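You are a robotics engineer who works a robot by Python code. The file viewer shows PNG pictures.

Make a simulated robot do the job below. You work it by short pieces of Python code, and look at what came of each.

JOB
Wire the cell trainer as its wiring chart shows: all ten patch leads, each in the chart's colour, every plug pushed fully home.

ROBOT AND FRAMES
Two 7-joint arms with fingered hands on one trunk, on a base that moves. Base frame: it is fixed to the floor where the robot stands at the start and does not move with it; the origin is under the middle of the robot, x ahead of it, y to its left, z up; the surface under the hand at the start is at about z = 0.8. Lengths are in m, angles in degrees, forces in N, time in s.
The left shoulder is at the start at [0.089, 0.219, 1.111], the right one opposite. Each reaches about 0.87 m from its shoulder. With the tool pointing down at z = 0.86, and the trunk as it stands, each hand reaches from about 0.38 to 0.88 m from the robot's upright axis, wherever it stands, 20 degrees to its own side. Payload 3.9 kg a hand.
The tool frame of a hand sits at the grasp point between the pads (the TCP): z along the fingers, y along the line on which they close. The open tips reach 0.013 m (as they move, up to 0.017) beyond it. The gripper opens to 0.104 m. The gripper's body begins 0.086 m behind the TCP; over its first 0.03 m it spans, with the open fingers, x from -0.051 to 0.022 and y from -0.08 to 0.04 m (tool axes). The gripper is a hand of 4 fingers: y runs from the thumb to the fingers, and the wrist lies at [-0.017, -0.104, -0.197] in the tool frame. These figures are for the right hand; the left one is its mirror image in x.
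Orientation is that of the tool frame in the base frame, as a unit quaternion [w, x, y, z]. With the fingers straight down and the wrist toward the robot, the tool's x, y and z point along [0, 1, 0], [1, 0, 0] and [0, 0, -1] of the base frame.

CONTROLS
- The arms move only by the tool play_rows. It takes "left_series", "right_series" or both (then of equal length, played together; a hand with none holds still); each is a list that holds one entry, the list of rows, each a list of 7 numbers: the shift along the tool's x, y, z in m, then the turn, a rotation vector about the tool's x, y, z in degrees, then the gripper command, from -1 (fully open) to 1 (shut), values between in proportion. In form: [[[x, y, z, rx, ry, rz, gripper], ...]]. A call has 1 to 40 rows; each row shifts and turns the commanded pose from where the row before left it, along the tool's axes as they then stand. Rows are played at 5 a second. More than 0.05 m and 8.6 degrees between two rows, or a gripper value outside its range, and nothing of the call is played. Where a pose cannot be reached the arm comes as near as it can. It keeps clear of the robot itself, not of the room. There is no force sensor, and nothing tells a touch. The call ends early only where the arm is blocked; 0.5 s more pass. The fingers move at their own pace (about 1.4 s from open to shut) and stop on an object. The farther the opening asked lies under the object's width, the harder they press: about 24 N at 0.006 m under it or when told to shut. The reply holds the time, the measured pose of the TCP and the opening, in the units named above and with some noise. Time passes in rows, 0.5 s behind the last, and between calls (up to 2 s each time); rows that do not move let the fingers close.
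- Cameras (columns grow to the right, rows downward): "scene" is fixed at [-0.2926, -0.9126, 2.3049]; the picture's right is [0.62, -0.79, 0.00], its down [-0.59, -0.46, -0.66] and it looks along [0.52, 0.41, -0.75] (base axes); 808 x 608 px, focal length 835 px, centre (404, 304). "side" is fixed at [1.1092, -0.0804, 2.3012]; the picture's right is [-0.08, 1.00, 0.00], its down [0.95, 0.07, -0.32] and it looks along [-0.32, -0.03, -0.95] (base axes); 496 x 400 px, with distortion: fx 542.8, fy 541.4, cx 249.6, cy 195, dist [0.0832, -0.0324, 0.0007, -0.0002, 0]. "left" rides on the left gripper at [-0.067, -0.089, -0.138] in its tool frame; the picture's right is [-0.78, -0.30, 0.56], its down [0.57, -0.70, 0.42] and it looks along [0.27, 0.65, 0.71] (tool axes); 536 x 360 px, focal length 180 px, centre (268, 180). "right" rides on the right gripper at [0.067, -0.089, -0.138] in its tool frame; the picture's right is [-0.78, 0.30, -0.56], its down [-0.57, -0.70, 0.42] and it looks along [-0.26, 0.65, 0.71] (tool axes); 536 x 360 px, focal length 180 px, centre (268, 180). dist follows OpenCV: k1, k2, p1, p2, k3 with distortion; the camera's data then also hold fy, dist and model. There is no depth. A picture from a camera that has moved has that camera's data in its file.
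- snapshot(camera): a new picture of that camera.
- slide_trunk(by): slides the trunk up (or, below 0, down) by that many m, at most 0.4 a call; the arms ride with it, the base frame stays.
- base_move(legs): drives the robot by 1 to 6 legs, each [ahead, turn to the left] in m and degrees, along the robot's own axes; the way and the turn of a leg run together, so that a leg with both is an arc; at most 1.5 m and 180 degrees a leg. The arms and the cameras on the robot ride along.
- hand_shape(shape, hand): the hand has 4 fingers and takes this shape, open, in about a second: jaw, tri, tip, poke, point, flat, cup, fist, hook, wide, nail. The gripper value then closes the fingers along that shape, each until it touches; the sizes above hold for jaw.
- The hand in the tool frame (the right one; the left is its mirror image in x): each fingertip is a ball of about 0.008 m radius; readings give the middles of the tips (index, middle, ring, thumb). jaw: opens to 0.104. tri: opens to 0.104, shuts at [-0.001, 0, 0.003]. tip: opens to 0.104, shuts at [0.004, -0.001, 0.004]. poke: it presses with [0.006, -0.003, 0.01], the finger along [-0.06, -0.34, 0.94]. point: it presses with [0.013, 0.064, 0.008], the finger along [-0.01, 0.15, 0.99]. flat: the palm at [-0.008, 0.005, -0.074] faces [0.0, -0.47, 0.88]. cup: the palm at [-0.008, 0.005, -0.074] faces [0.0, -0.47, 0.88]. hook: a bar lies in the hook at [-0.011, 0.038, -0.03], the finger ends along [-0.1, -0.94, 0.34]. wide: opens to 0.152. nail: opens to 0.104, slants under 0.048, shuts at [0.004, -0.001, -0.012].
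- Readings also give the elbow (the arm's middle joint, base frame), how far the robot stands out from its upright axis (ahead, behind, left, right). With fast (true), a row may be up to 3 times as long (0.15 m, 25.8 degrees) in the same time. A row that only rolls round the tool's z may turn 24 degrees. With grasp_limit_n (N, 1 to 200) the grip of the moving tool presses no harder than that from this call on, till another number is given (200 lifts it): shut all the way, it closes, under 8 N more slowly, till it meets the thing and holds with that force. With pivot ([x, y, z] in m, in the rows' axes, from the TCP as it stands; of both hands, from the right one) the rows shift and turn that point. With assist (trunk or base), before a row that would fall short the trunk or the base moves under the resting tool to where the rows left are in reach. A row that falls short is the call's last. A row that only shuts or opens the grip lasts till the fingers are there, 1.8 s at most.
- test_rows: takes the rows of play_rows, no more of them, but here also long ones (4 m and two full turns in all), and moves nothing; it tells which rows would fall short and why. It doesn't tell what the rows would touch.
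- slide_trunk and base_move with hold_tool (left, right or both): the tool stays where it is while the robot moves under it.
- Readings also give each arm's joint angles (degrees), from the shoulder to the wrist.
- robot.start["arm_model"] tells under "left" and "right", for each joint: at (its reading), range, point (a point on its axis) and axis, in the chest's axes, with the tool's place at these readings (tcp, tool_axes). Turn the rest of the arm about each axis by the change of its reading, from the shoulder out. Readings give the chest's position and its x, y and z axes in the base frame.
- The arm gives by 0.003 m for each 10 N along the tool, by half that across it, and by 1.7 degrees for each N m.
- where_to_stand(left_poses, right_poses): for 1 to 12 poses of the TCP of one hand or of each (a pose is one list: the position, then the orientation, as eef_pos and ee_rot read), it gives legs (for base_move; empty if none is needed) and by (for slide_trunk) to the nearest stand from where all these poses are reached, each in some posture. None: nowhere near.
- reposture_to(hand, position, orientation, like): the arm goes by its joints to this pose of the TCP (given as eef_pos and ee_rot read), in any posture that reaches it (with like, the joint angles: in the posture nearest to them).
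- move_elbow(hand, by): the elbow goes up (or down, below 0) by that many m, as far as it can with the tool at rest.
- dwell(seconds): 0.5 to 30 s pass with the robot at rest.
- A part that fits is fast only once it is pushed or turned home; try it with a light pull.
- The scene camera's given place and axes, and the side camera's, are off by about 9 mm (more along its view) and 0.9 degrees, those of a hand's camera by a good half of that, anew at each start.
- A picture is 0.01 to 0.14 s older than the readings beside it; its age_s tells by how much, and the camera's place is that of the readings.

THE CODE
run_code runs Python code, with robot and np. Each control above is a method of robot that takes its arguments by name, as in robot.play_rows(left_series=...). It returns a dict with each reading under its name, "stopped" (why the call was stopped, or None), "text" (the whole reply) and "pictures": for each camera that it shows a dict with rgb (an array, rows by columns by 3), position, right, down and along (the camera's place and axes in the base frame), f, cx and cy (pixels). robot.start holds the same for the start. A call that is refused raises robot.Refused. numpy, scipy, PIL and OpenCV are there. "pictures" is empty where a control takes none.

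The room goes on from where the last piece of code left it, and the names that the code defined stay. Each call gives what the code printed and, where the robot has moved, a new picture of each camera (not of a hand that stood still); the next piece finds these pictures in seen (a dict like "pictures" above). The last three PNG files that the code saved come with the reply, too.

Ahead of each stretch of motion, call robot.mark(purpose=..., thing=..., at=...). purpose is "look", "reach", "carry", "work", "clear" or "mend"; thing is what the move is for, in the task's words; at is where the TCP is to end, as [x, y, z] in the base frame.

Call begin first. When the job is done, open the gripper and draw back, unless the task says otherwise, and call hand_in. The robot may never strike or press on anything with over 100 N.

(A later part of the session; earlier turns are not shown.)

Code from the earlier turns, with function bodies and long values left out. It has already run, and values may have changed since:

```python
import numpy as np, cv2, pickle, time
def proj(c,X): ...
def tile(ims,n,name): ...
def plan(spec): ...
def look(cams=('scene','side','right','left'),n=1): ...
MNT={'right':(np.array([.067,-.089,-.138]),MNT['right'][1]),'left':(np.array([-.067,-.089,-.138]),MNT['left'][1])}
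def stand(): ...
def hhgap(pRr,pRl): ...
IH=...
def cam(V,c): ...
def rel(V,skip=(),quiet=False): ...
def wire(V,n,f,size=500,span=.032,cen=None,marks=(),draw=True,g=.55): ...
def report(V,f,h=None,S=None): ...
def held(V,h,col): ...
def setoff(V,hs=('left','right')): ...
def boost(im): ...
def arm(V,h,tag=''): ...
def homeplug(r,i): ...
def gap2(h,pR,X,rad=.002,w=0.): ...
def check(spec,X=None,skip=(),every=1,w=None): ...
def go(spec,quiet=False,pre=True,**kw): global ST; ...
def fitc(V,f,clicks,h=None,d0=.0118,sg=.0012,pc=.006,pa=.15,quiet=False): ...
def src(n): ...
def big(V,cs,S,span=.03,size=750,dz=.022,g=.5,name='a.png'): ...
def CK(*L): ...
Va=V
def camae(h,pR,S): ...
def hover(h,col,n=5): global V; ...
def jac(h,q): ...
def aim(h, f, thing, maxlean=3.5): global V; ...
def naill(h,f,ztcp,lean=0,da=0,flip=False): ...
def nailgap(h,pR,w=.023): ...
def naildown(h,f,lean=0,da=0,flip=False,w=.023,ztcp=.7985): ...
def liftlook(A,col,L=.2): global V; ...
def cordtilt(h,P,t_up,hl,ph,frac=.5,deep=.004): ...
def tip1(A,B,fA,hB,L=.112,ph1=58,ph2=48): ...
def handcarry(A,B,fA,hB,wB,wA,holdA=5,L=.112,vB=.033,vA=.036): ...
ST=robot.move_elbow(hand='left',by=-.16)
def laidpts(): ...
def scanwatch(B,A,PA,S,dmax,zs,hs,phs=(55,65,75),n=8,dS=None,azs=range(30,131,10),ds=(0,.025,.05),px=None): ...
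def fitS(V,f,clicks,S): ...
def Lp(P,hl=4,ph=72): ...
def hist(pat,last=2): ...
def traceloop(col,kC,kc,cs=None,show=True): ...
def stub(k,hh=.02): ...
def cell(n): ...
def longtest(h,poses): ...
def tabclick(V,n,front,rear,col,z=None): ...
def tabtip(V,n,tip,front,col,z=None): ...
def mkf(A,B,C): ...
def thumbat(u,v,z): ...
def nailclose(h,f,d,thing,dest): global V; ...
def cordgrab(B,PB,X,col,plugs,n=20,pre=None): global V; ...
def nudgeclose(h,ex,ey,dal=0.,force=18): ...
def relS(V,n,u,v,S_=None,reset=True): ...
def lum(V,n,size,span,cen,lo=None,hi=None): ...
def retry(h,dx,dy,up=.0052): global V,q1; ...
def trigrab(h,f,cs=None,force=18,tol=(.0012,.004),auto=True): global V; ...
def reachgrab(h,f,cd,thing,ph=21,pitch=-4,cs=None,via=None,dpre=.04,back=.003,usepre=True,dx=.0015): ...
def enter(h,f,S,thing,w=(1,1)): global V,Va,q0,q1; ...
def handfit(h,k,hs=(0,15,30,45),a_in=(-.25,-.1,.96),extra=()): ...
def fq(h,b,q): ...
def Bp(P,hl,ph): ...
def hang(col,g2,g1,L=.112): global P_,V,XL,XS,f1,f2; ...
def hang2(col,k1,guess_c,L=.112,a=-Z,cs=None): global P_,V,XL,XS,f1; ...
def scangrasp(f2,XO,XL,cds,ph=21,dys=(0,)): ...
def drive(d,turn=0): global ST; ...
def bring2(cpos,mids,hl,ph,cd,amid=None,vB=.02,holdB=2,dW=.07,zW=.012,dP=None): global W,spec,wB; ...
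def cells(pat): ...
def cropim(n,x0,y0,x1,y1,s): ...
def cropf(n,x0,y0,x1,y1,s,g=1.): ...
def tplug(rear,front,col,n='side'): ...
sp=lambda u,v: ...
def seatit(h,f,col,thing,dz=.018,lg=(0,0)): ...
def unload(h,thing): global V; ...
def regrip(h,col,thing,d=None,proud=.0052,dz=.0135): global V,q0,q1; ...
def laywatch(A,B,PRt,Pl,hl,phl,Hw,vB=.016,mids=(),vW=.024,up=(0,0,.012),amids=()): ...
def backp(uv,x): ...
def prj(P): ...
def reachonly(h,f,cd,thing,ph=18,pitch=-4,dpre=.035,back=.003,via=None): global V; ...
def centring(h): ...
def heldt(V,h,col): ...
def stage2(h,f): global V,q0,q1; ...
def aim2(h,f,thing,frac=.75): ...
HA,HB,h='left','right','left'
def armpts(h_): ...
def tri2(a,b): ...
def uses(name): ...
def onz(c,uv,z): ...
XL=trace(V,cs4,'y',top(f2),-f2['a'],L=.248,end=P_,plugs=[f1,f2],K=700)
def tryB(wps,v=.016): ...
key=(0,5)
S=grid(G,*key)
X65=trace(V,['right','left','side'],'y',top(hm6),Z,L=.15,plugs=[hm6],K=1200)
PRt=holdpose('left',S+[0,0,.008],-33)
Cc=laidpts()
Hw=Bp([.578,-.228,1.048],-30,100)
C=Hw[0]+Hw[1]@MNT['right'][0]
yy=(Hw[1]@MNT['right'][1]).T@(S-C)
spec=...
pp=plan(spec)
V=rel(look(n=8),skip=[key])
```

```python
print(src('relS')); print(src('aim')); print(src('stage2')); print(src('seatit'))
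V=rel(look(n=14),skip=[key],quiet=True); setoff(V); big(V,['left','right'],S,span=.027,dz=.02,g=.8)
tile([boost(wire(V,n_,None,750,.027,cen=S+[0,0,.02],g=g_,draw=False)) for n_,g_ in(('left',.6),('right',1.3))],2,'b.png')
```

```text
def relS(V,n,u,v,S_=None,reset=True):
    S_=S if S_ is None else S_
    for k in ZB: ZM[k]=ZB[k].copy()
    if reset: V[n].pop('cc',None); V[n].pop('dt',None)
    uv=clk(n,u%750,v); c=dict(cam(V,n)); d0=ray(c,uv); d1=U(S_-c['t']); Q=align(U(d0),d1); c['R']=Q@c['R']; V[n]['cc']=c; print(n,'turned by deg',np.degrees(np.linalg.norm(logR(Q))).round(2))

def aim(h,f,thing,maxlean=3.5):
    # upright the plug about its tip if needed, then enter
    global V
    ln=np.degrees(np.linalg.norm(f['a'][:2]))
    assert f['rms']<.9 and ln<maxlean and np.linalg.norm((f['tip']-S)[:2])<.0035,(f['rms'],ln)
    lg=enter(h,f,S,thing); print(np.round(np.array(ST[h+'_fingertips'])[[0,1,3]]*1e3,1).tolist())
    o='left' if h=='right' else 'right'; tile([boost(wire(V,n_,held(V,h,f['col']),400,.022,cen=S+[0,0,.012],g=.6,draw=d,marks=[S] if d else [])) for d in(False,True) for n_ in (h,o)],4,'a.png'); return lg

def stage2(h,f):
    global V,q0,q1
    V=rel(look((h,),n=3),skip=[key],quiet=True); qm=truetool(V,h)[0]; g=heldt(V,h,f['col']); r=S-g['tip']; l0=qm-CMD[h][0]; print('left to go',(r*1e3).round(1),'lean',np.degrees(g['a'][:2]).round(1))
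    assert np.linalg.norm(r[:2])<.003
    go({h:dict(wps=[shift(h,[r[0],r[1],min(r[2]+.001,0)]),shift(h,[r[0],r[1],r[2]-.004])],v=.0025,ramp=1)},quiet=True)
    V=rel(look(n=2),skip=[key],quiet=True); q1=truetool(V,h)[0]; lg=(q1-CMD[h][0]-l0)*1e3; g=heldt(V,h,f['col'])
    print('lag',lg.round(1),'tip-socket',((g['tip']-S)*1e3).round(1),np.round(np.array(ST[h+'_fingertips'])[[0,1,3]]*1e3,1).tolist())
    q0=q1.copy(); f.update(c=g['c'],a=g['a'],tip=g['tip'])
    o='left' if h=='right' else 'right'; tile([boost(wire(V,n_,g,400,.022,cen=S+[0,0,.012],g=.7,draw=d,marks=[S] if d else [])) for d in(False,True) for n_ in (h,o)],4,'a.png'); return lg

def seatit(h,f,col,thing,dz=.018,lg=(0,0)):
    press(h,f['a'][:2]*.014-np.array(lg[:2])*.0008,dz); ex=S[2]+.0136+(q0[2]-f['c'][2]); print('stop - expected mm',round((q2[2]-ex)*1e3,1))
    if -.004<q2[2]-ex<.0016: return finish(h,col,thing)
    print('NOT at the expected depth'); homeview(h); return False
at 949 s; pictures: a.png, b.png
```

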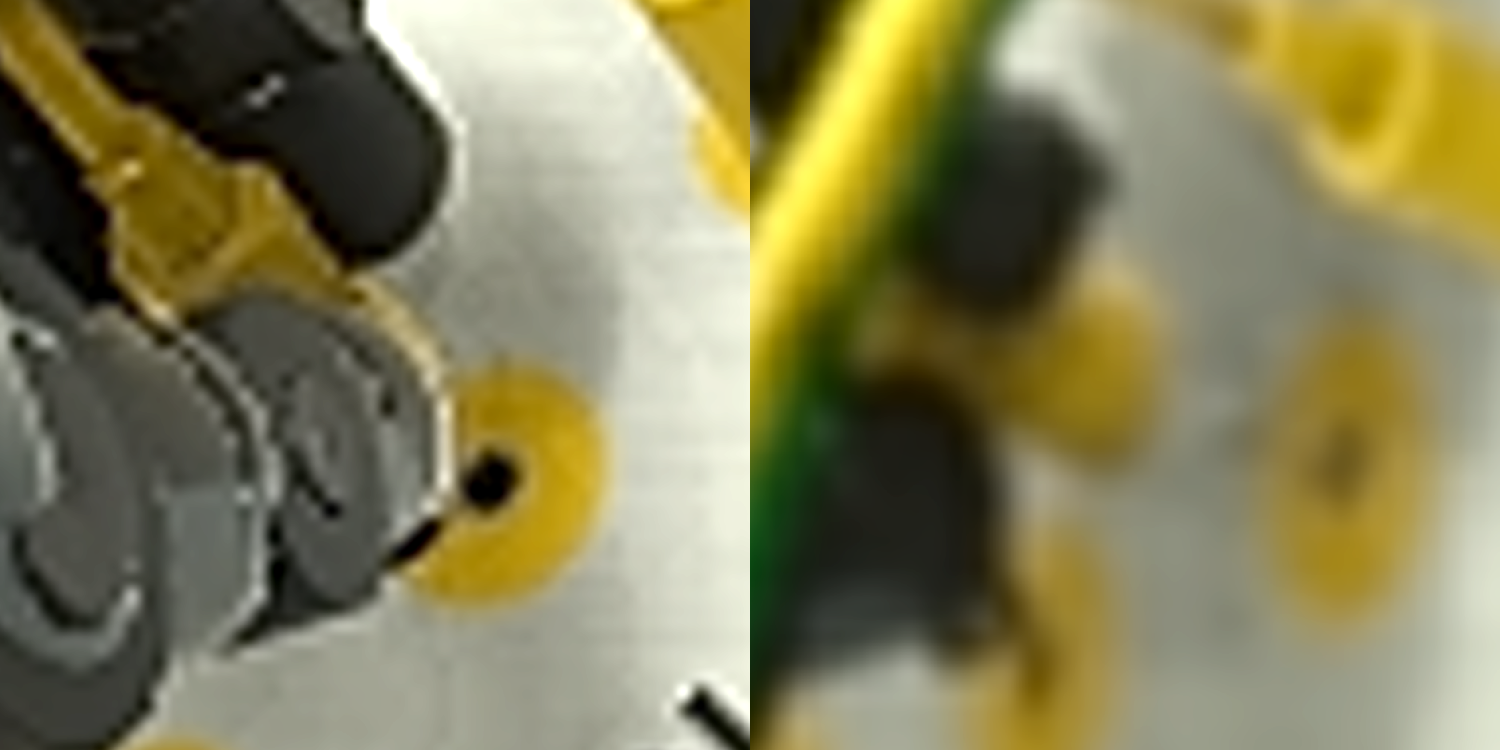

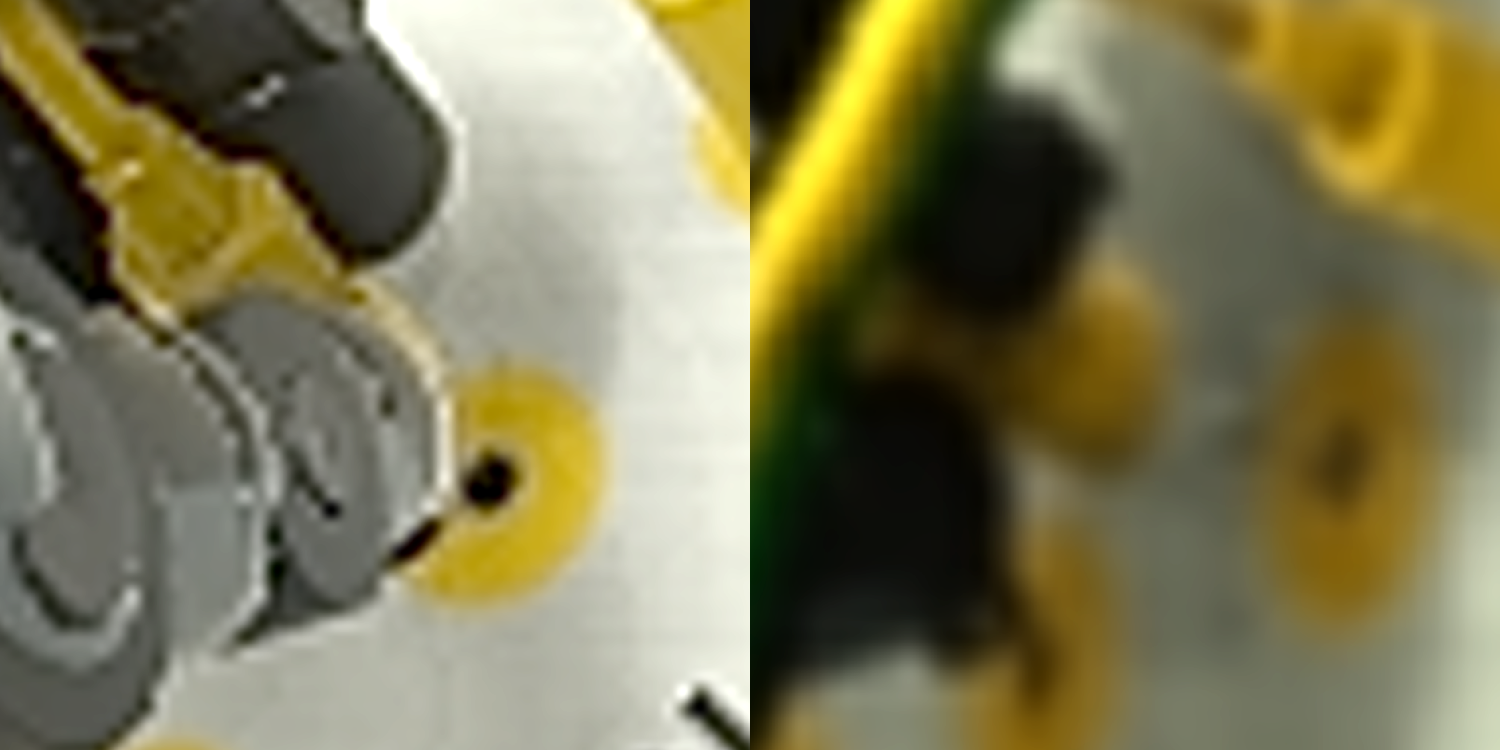

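```python
relS(V,'right',1344,469)
ck=CK(('left','ring',122,270,.6),('left','ring',165,308,.5),('left','ring',238,255,.5),('left','ring',268,190,.5),('left','top',108,135,.6),('left','edge',335,262,.6),('left','edge',420,335,.6),
      ('right','edge',1010,440,.6),('right','edge',1075,470,.6),('right','edge',1125,262,.7),('right','fring',1168,360,.5),('right','fring',1148,445,.6),('right','tip',1248,428,.9))
f=fitc(V,held(V,h,'y'),ck,h,pc=.003,pa=.12); report(V,f,h,S)
tile([boost(wire(V,n_,f,750,.027,cen=S+[0,0,.02],g=.7,marks=[S])) for n_ in('left','right')],2,'b.png')
```

```text
right turned by deg 0.27
  residuals [('l', 'ring', [0.1]), ('l', 'ring', [0.9]), ('l', 'ring', [0.3]), ('l', 'ring', [0.8]), ('l', 'top', [1.1, 1.6]), ('l', 'edge', [-0.8]), ('l', 'edge', [0.0]), ('r', 'edge', [-0.1]), ('r', 'edge', [-0.1]), ('r', 'edge', [0.7]), ('r', 'fring', [0.5]), ('r', 'fring', [0.4]), ('r', 'tip', [0.3, 0.8])]
c [ 0.6324 -0.0599  0.8866] lean(deg x,y) [1.2 1.1] sd [0.85 0.66 0.73] rms 1.07
   tip-socket mm [0.23 1.96 6.37]
   in hand c [3.4 1.  7.4] a [ 0.187 -0.118  0.975] tips along [-5.5 -2.8 -3.4] dist [10.4 10.  12.9]
at 949 s; pictures: b.png
```

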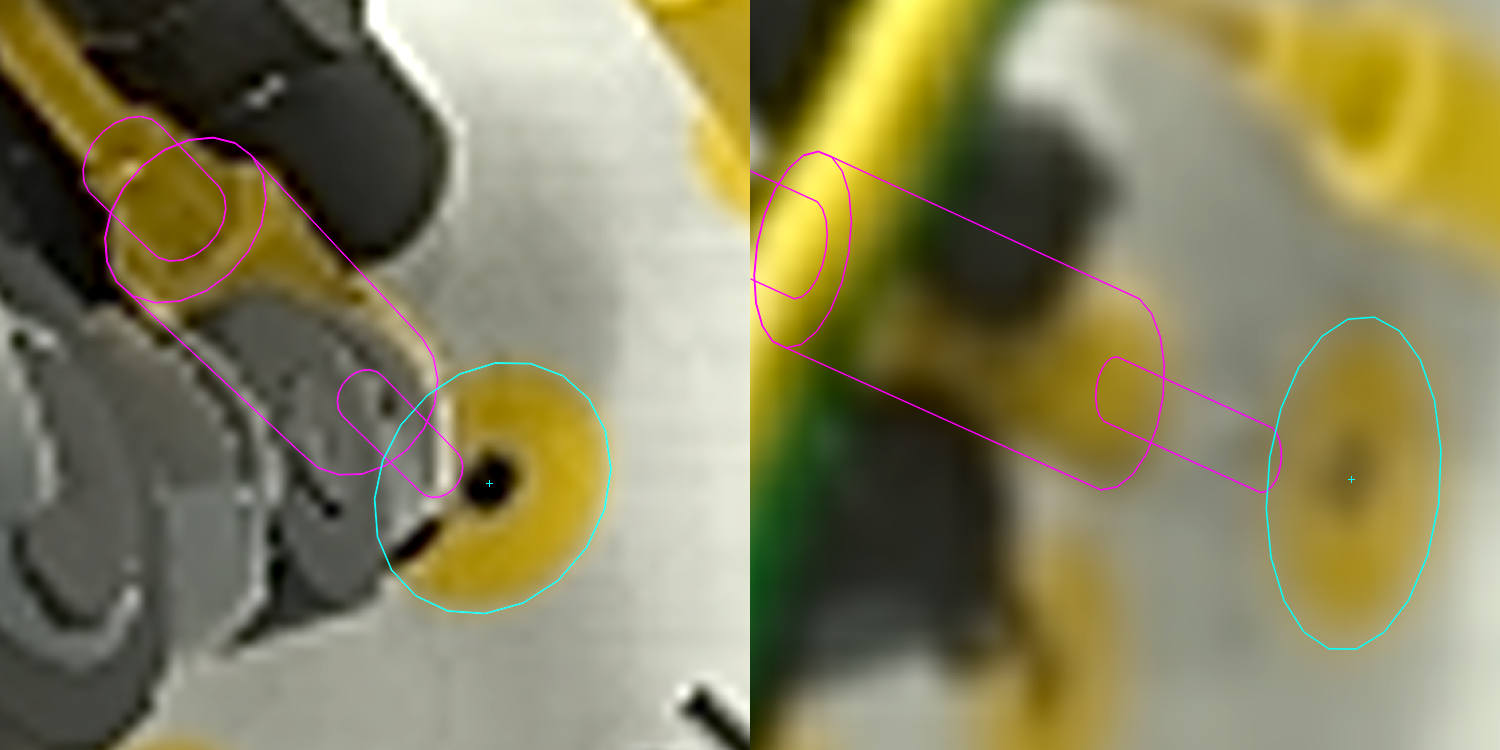

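```python
f0=held(V,h,'y'); F_=[]
for kw in(dict(h=h,sg=.003),dict(h=None)):
    g_=fitc(V,f,ck,pc=.004,pa=.2,**kw); report(V,g_,h,S); F_.append(g_)
tile([boost(wire(V,n_,g_,600,.027,cen=S+[0,0,.02],g=.7,marks=[S])) for g_ in F_ for n_ in('left','right')],2,'b.png')
tile([boost(wire(V,n_,None,600,.012,cen=S+[0,0,.009],g=g_,draw=False)) for n_,g_ in(('left',.7),('right',1.))],2,'a.png')
```

```text
residuals [('l', 'ring', [0.1]), ('l', 'ring', [1.0]), ('l', 'ring', [0.4]), ('l', 'ring', [0.8]), ('l', 'top', [1.2, 1.6]), ('l', 'edge', [-0.7]), ('l', 'edge', [0.2]), ('r', 'edge', [0.1]), ('r', 'edge', [0.1]), ('r', 'edge', [0.6]), ('r', 'fring', [0.3]), ('r', 'fring', [0.3]), ('r', 'tip', [0.5, 0.8])]
c [ 0.633  -0.0599  0.8859] lean(deg x,y) [0.9 1.5] sd [0.9  0.68 0.83] rms 0.97
   tip-socket mm [0.67 2.17 5.74]
   in hand c [3.8 1.3 8. ] a [ 0.191 -0.126  0.973] tips along [-6.2 -3.4 -3.9] dist [10.5  9.5 13.4]
  residuals [('l', 'ring', [0.1]), ('l', 'ring', [1.0]), ('l', 'ring', [0.4]), ('l', 'ring', [0.8]), ('l', 'top', [1.1, 1.5]), ('l', 'edge', [-0.7]), ('l', 'edge', [0.3]), ('r', 'edge', [0.2]), ('r', 'edge', [0.2]), ('r', 'edge', [0.5]), ('r', 'fring', [0.2]), ('r', 'fring', [0.3]), ('r', 'tip', [0.5, 0.8])]
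c [ 0.6331 -0.0599  0.8858] lean(deg x,y) [0.8 1.6] sd [0.91 0.69 0.85] rms 1.01
   tip-socket mm [0.78 2.22 5.58]
   in hand c [3.9 1.4 8.2] a [ 0.192 -0.128  0.973] tips along [-6.4 -3.6 -4.1] dist [10.5  9.4 13.6]
at 949 s; pictures: b.png, a.png
```

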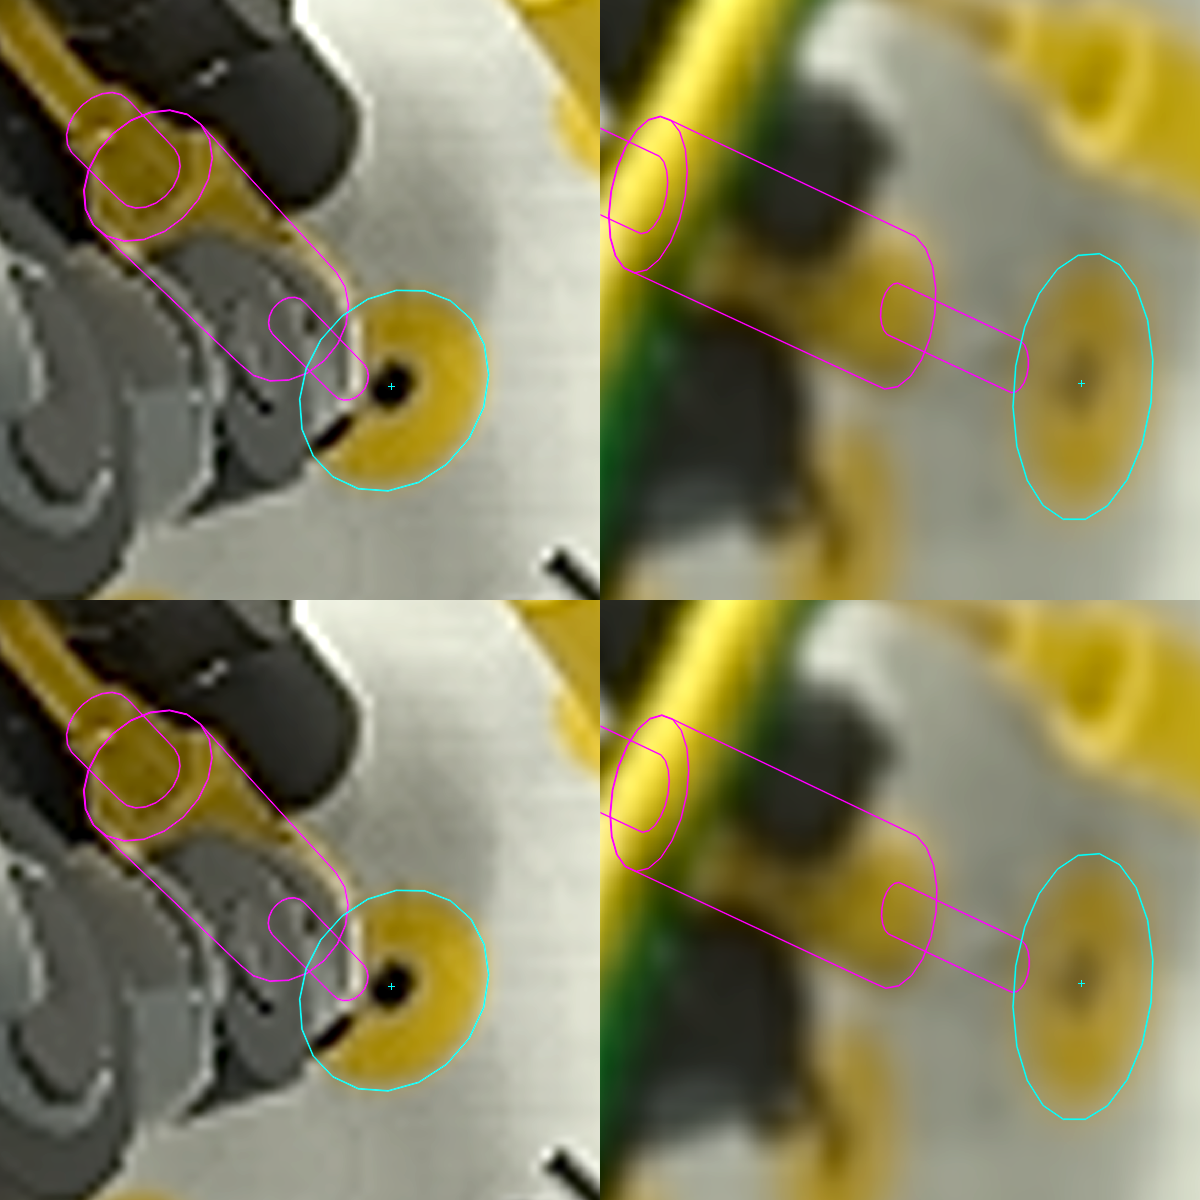

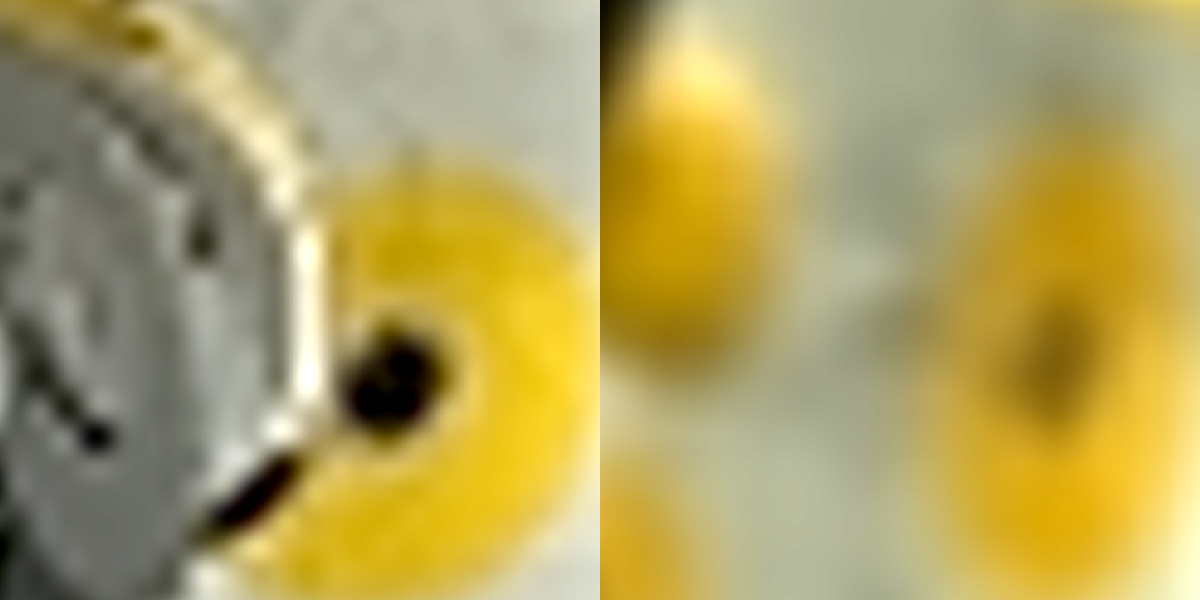

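```python
V=rel(look(n=10),skip=[key],quiet=True); setoff(V); big(V,['left','right'],S,span=.027,dz=.02,g=.8)
relS(V,'right',1342,464)
ck=CK(('left','ring',122,270,.6),('left','ring',165,305,.6),('left','ring',238,255,.5),('left','ring',265,190,.6),('left','top',120,152,.7),('left','edge',420,335,.6),('left','edge',385,295,.6),
      ('right','edge',1010,440,.6),('right','edge',1075,470,.6),('right','edge',1125,262,.7),('right','fring',1168,360,.5),('right','fring',1148,445,.6),('right','tip',1252,430,.9))
f=fitc(V,f,ck,h,sg=.002,pc=.004,pa=.15); report(V,f,h,S)
tile([boost(wire(V,n_,f,750,.027,cen=S+[0,0,.02],g=.7,marks=[S])) for n_ in('left','right')],2,'b.png')
```

```text
right turned by deg 0.29
  residuals [('l', 'ring', [0.1]), ('l', 'ring', [0.6]), ('l', 'ring', [-0.0]), ('l', 'ring', [0.5]), ('l', 'top', [0.5, 0.7]), ('l', 'edge', [-0.1]), ('l', 'edge', [0.0]), ('r', 'edge', [0.1]), ('r', 'edge', [0.2]), ('r', 'edge', [0.5]), ('r', 'fring', [0.3]), ('r', 'fring', [0.3]), ('r', 'tip', [0.4, 0.5])]
c [ 0.6325 -0.06    0.8861] lean(deg x,y) [1.2 0.7] sd [0.88 0.63 0.8 ] rms 0.53
   tip-socket mm [0.29 1.68 5.88]
   in hand c [3.4 1.  7.9] a [ 0.182 -0.114  0.977] tips along [-5.9 -3.3 -3.9] dist [10.4 10.  13. ]
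at 949 s; pictures: a.png, b.png
```

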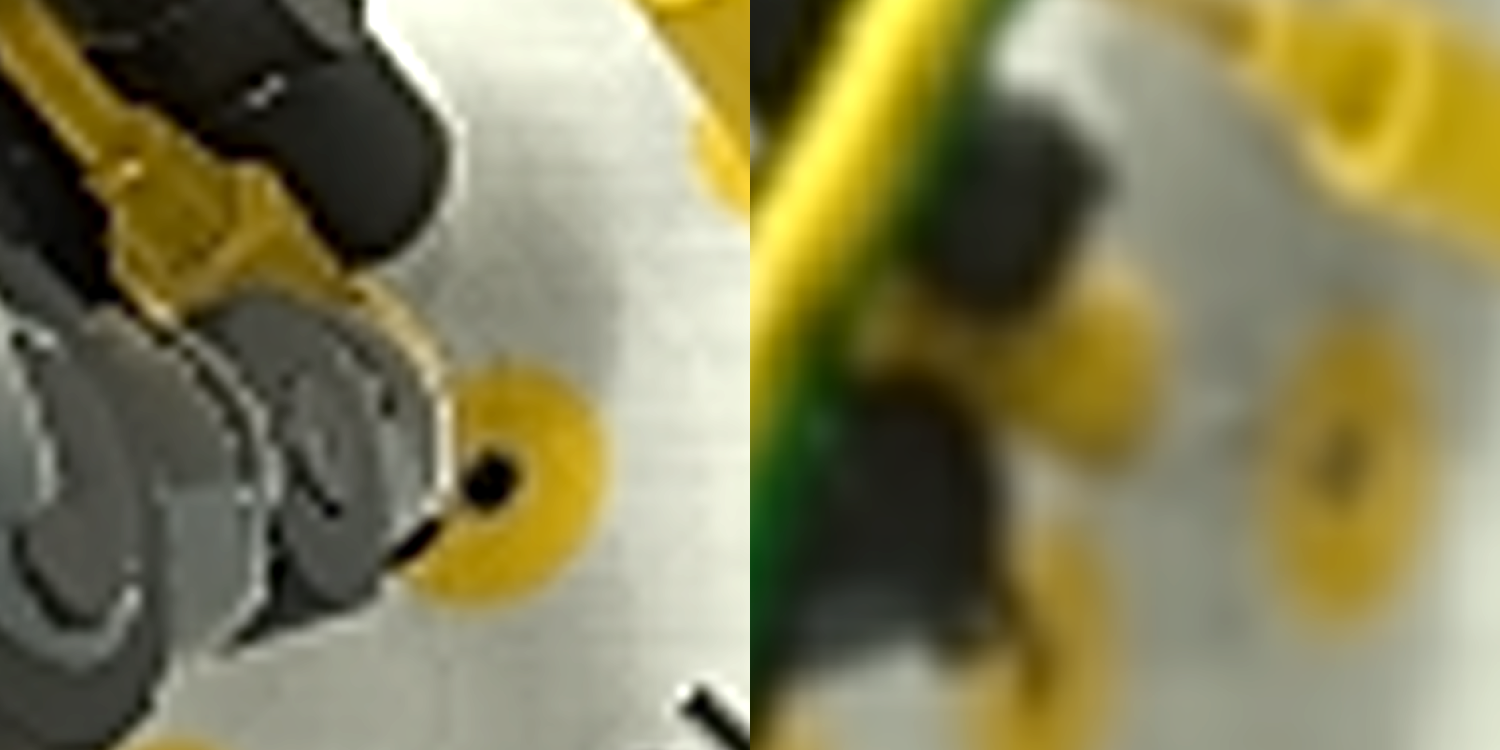

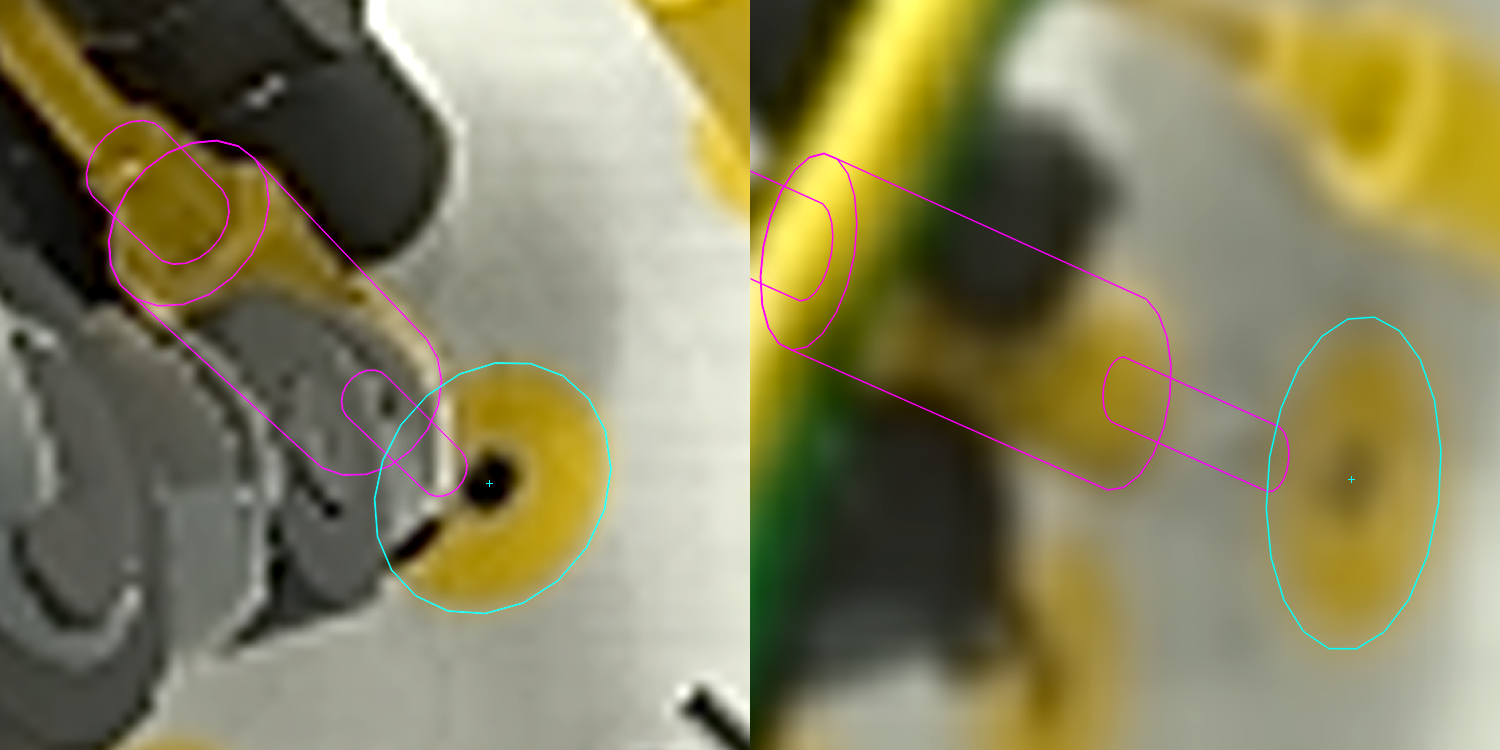

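```python
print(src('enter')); lg=aim(h,f,'yellow plug into IN 4')
```

```text
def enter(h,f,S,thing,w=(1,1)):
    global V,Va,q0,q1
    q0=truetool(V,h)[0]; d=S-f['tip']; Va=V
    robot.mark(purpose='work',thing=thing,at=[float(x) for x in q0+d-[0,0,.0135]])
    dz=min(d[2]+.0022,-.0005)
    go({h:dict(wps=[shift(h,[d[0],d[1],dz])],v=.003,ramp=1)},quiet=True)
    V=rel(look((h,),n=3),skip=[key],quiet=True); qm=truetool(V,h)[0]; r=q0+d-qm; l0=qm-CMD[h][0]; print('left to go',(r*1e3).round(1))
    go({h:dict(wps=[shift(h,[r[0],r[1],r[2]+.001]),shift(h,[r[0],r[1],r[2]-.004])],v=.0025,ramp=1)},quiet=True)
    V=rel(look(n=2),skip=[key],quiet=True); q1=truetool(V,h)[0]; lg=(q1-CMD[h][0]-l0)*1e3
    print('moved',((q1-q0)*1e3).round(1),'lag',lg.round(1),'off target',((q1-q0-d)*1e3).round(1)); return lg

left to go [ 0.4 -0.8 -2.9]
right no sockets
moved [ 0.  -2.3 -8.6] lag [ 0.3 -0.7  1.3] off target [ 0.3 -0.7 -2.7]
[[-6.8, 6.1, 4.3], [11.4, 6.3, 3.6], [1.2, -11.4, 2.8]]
at 951 s; pictures: scene, left, side, a.png
```

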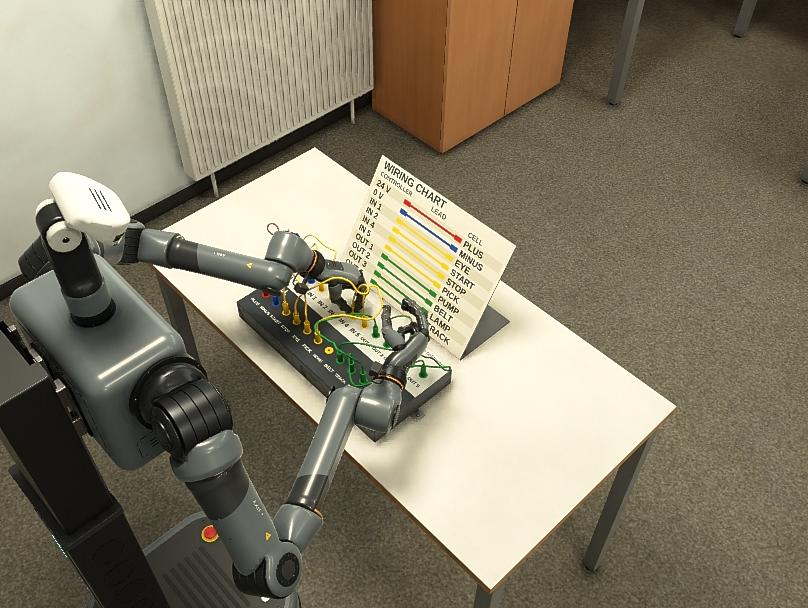

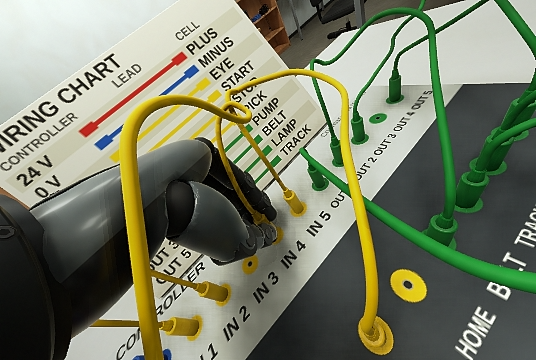

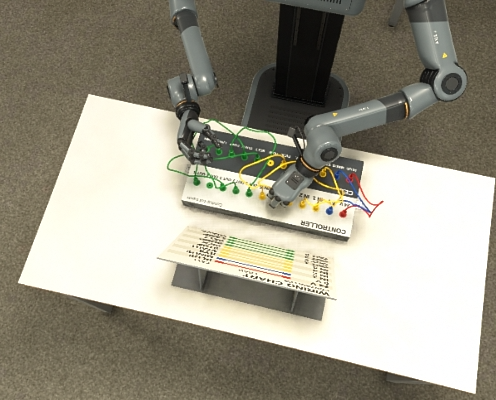

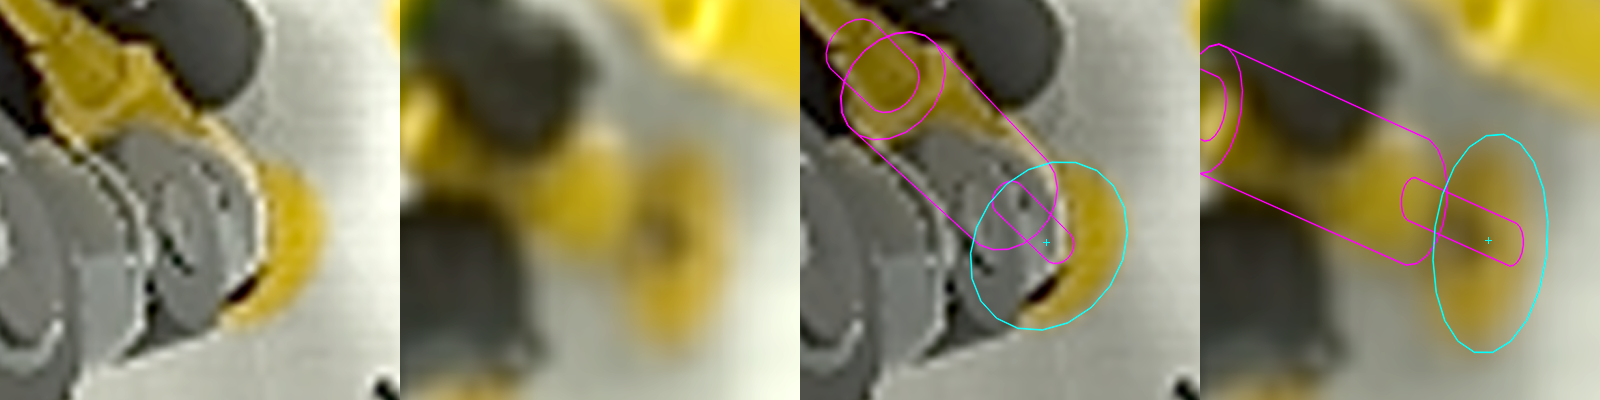

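```python
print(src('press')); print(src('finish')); ok=seatit(h,f,'y','yellow plug in IN 4',dz=.0185,lg=lg); print(ok)
```

```text
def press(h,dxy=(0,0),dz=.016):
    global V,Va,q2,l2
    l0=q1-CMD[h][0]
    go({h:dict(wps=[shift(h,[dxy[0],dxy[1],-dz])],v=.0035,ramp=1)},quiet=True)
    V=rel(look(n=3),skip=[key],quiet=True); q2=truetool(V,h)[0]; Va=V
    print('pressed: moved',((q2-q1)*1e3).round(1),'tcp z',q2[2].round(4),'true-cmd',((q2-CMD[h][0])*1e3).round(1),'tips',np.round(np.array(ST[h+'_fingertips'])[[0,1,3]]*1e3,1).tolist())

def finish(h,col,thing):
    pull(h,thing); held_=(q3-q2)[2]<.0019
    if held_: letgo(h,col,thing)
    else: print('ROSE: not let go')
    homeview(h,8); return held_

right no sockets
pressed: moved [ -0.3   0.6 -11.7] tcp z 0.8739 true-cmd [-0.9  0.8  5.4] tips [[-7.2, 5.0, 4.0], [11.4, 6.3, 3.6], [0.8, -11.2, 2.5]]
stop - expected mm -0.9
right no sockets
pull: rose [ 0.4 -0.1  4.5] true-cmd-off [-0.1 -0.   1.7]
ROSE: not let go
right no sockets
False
at 954 s; pictures: scene, left, side, a.png
```

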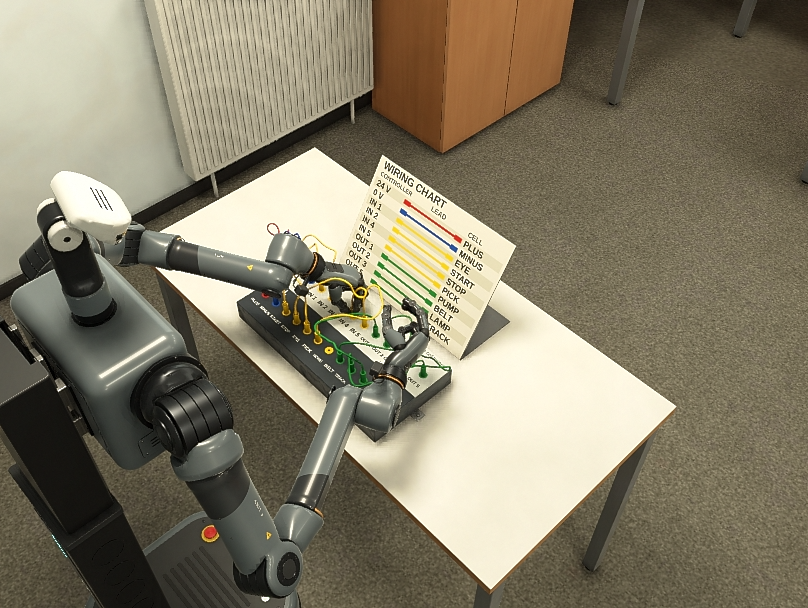

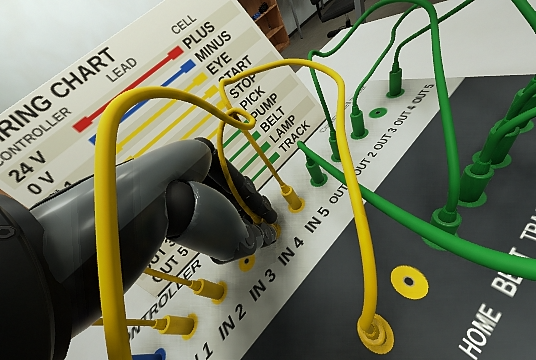

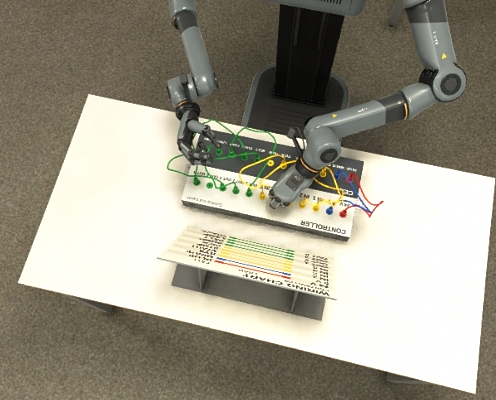

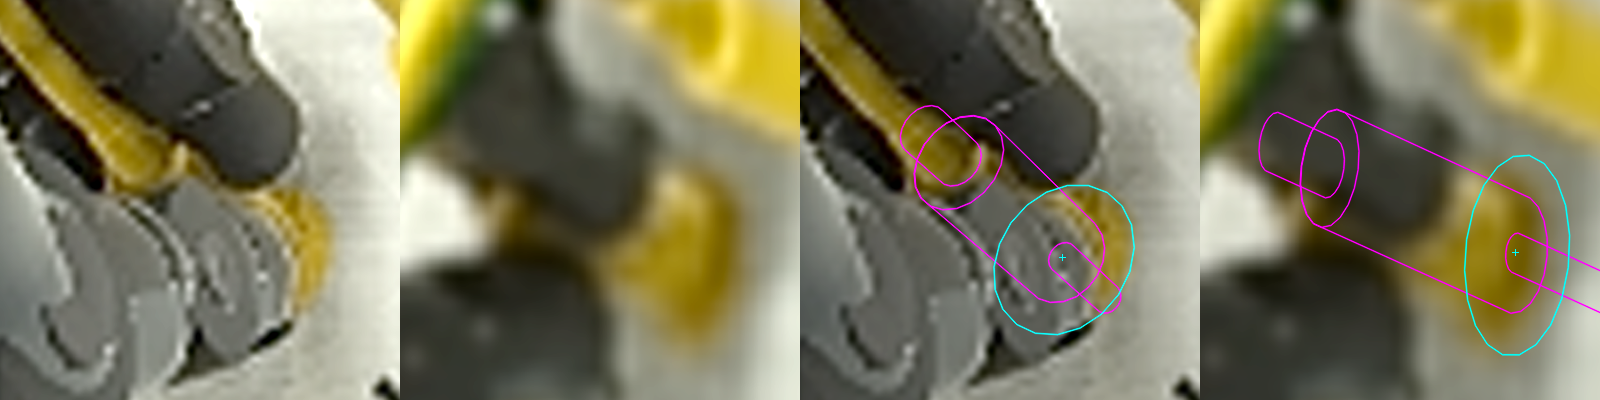

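```python
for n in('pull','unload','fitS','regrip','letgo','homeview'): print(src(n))
V=rel(look(n=12),skip=[key],quiet=True); arm(V,h); big(V,['left','right'],S,span=.022,dz=.014,g=.7)
```

```text
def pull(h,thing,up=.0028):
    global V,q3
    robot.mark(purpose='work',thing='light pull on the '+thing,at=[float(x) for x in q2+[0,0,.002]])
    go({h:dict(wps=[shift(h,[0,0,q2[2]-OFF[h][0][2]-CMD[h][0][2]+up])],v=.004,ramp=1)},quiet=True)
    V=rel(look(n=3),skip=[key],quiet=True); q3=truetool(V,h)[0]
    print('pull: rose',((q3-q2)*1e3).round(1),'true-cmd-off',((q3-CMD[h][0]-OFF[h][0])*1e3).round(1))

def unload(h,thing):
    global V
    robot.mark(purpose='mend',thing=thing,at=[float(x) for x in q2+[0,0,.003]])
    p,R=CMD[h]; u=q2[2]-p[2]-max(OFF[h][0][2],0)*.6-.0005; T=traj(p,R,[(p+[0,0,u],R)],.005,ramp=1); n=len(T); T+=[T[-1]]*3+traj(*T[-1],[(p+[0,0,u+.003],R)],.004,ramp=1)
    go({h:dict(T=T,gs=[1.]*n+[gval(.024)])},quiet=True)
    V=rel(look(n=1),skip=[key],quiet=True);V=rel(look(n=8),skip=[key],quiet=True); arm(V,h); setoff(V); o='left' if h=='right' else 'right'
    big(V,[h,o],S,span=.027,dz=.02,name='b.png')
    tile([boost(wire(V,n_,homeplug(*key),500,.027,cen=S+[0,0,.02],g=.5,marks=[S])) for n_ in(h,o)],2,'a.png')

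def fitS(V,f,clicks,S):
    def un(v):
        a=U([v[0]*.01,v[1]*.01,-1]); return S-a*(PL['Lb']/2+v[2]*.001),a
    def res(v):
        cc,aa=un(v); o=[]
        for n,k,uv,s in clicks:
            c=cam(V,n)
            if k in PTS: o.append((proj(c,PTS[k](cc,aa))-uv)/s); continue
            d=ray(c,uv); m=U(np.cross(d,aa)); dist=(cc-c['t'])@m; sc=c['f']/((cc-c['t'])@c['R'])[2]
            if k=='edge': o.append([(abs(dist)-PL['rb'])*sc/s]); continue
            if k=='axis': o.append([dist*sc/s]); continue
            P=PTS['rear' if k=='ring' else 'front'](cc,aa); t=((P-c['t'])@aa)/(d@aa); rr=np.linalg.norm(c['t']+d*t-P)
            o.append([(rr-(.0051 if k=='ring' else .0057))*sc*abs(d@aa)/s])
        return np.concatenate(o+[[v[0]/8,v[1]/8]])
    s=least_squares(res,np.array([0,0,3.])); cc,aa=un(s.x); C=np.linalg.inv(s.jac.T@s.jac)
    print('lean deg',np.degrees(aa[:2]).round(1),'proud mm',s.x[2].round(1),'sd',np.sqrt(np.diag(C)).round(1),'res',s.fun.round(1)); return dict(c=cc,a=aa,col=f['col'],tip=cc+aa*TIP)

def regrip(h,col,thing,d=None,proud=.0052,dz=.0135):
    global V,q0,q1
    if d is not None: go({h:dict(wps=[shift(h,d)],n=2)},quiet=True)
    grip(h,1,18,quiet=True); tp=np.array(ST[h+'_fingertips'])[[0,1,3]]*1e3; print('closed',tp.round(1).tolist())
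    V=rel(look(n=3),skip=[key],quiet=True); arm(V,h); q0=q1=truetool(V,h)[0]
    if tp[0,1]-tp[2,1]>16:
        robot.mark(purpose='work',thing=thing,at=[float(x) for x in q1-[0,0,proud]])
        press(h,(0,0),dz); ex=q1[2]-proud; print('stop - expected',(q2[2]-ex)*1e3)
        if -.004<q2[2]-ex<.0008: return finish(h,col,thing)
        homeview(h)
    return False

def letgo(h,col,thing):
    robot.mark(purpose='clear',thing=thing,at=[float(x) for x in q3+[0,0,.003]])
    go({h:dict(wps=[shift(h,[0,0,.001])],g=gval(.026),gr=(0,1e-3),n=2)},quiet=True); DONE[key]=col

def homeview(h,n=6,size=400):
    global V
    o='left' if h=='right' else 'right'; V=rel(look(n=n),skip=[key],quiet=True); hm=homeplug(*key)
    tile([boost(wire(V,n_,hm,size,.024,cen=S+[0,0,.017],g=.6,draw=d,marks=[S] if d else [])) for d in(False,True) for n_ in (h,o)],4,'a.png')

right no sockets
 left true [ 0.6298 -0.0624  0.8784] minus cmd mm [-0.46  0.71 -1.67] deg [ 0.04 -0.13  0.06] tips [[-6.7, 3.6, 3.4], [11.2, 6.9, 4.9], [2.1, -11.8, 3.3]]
at 954 s; pictures: a.png
```

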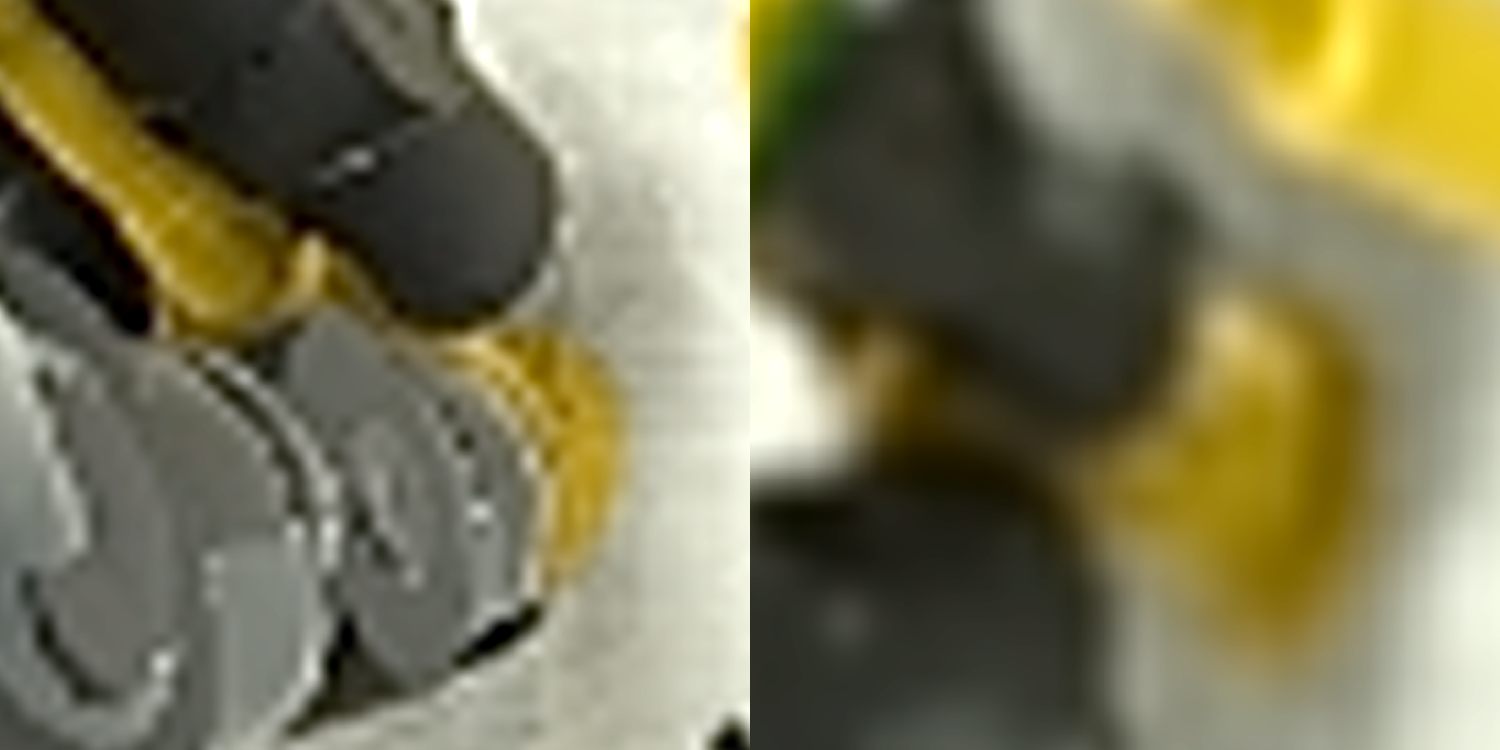

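```python
relS(V,'right',1268,468)
ck=CK(('left','ring',172,318,.7),('left','ring',300,295,.5),('left','ring',318,245,.6),('left','top',150,200,.8),('left','edge',378,300,.7),('right','fring',1308,400,.7),('right','fring',1298,490,.8),('right','edge',1240,292,.8),('right','ring',880,370,1.))
fs=fitS(V,f,ck,S); IH0=IH[h]; report(V,fs,h,S)
tile([boost(wire(V,n_,fs,600,.022,cen=S+[0,0,.014],g=.7,marks=[S])) for n_ in('left','right')],2,'b.png')
n_=0
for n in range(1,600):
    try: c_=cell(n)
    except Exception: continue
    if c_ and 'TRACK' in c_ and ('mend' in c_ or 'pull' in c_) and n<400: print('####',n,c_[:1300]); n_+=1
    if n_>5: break
```

```text
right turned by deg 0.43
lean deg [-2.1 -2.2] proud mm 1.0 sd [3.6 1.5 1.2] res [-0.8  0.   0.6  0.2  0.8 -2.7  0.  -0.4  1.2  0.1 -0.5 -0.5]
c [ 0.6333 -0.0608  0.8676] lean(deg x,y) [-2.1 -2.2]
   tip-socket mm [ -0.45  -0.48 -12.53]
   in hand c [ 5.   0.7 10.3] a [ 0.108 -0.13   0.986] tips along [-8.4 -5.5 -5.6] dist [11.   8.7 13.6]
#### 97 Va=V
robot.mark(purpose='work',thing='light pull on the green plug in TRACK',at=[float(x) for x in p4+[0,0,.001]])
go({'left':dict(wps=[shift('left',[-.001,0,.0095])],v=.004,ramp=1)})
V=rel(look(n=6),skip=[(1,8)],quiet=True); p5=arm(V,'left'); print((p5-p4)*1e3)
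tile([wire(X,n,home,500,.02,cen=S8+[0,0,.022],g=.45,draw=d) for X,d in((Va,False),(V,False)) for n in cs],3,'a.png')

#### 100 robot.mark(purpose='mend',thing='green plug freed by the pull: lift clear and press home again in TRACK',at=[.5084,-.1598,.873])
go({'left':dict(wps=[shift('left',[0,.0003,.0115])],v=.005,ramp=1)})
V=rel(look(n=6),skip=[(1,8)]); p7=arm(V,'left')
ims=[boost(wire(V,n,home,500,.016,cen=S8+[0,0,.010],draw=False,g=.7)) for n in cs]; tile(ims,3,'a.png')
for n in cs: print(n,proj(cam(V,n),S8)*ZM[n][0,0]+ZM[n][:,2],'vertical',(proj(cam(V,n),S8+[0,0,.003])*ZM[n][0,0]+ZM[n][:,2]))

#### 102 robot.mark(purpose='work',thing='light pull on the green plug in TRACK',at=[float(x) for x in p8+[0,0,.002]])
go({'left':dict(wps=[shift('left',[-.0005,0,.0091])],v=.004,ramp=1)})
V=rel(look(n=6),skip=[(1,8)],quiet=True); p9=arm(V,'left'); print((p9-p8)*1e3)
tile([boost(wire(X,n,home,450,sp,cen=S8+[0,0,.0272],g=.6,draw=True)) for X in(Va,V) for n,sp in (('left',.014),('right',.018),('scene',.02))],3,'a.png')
at 954 s; pictures: b.png
```

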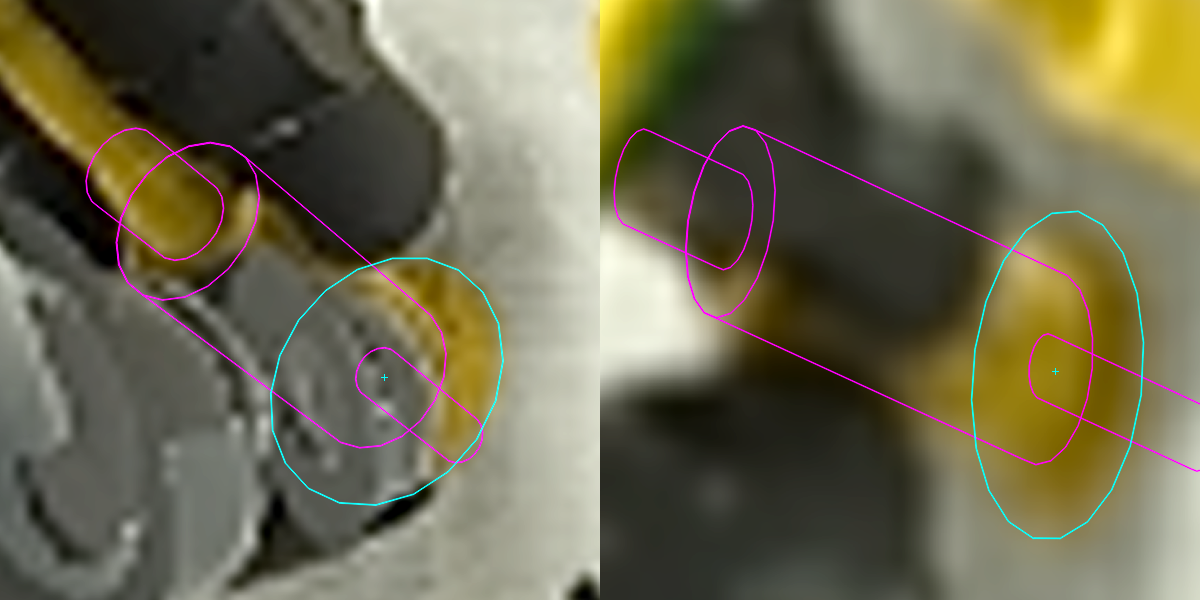

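```python
Vn=V
def rawcrop(VV,n,uv,r,size=600,g=.7):
    im=np.asarray(VV[n]['rgb'],float); M=np.array([[size/(2*r),0,-(uv[0]-r)*size/(2*r)],[0,size/(2*r),-(uv[1]-r)*size/(2*r)]])
    o=cv2.warpAffine(im.astype(np.float32),M,(size,size),flags=cv2.INTER_CUBIC); return (255*(np.clip(o,0,255)/255)**g).astype(np.uint8)
uv=proj(cam(Vn,'right'),S+[0,0,.016]); print(uv)
A_=[rawcrop(Va,'right',uv,20,g=.55),rawcrop(Vn,'right',uv,20,g=.55)]
for a_ in A_:
    for k in range(0,600,100): cv2.line(a_,(k,0),(k,599),(255,0,255),1)
tile(A_,2,'a.png')
hm=homeplug(*key)
tile([boost(wire(X,'left',hm,600,.022,cen=S+[0,0,.014],g=.7,marks=[S])) for X in(Va,Vn)],2,'b.png')
tile([boost(wire(X,n_,hm,400,.03,cen=S+[0,0,.014],g=.7,marks=[S])) for n_ in('scene','side') for X in(Va,Vn)],4,'c.png')
```

```text
[307.7965 318.3422]
at 954 s; pictures: a.png, b.png, c.png
```

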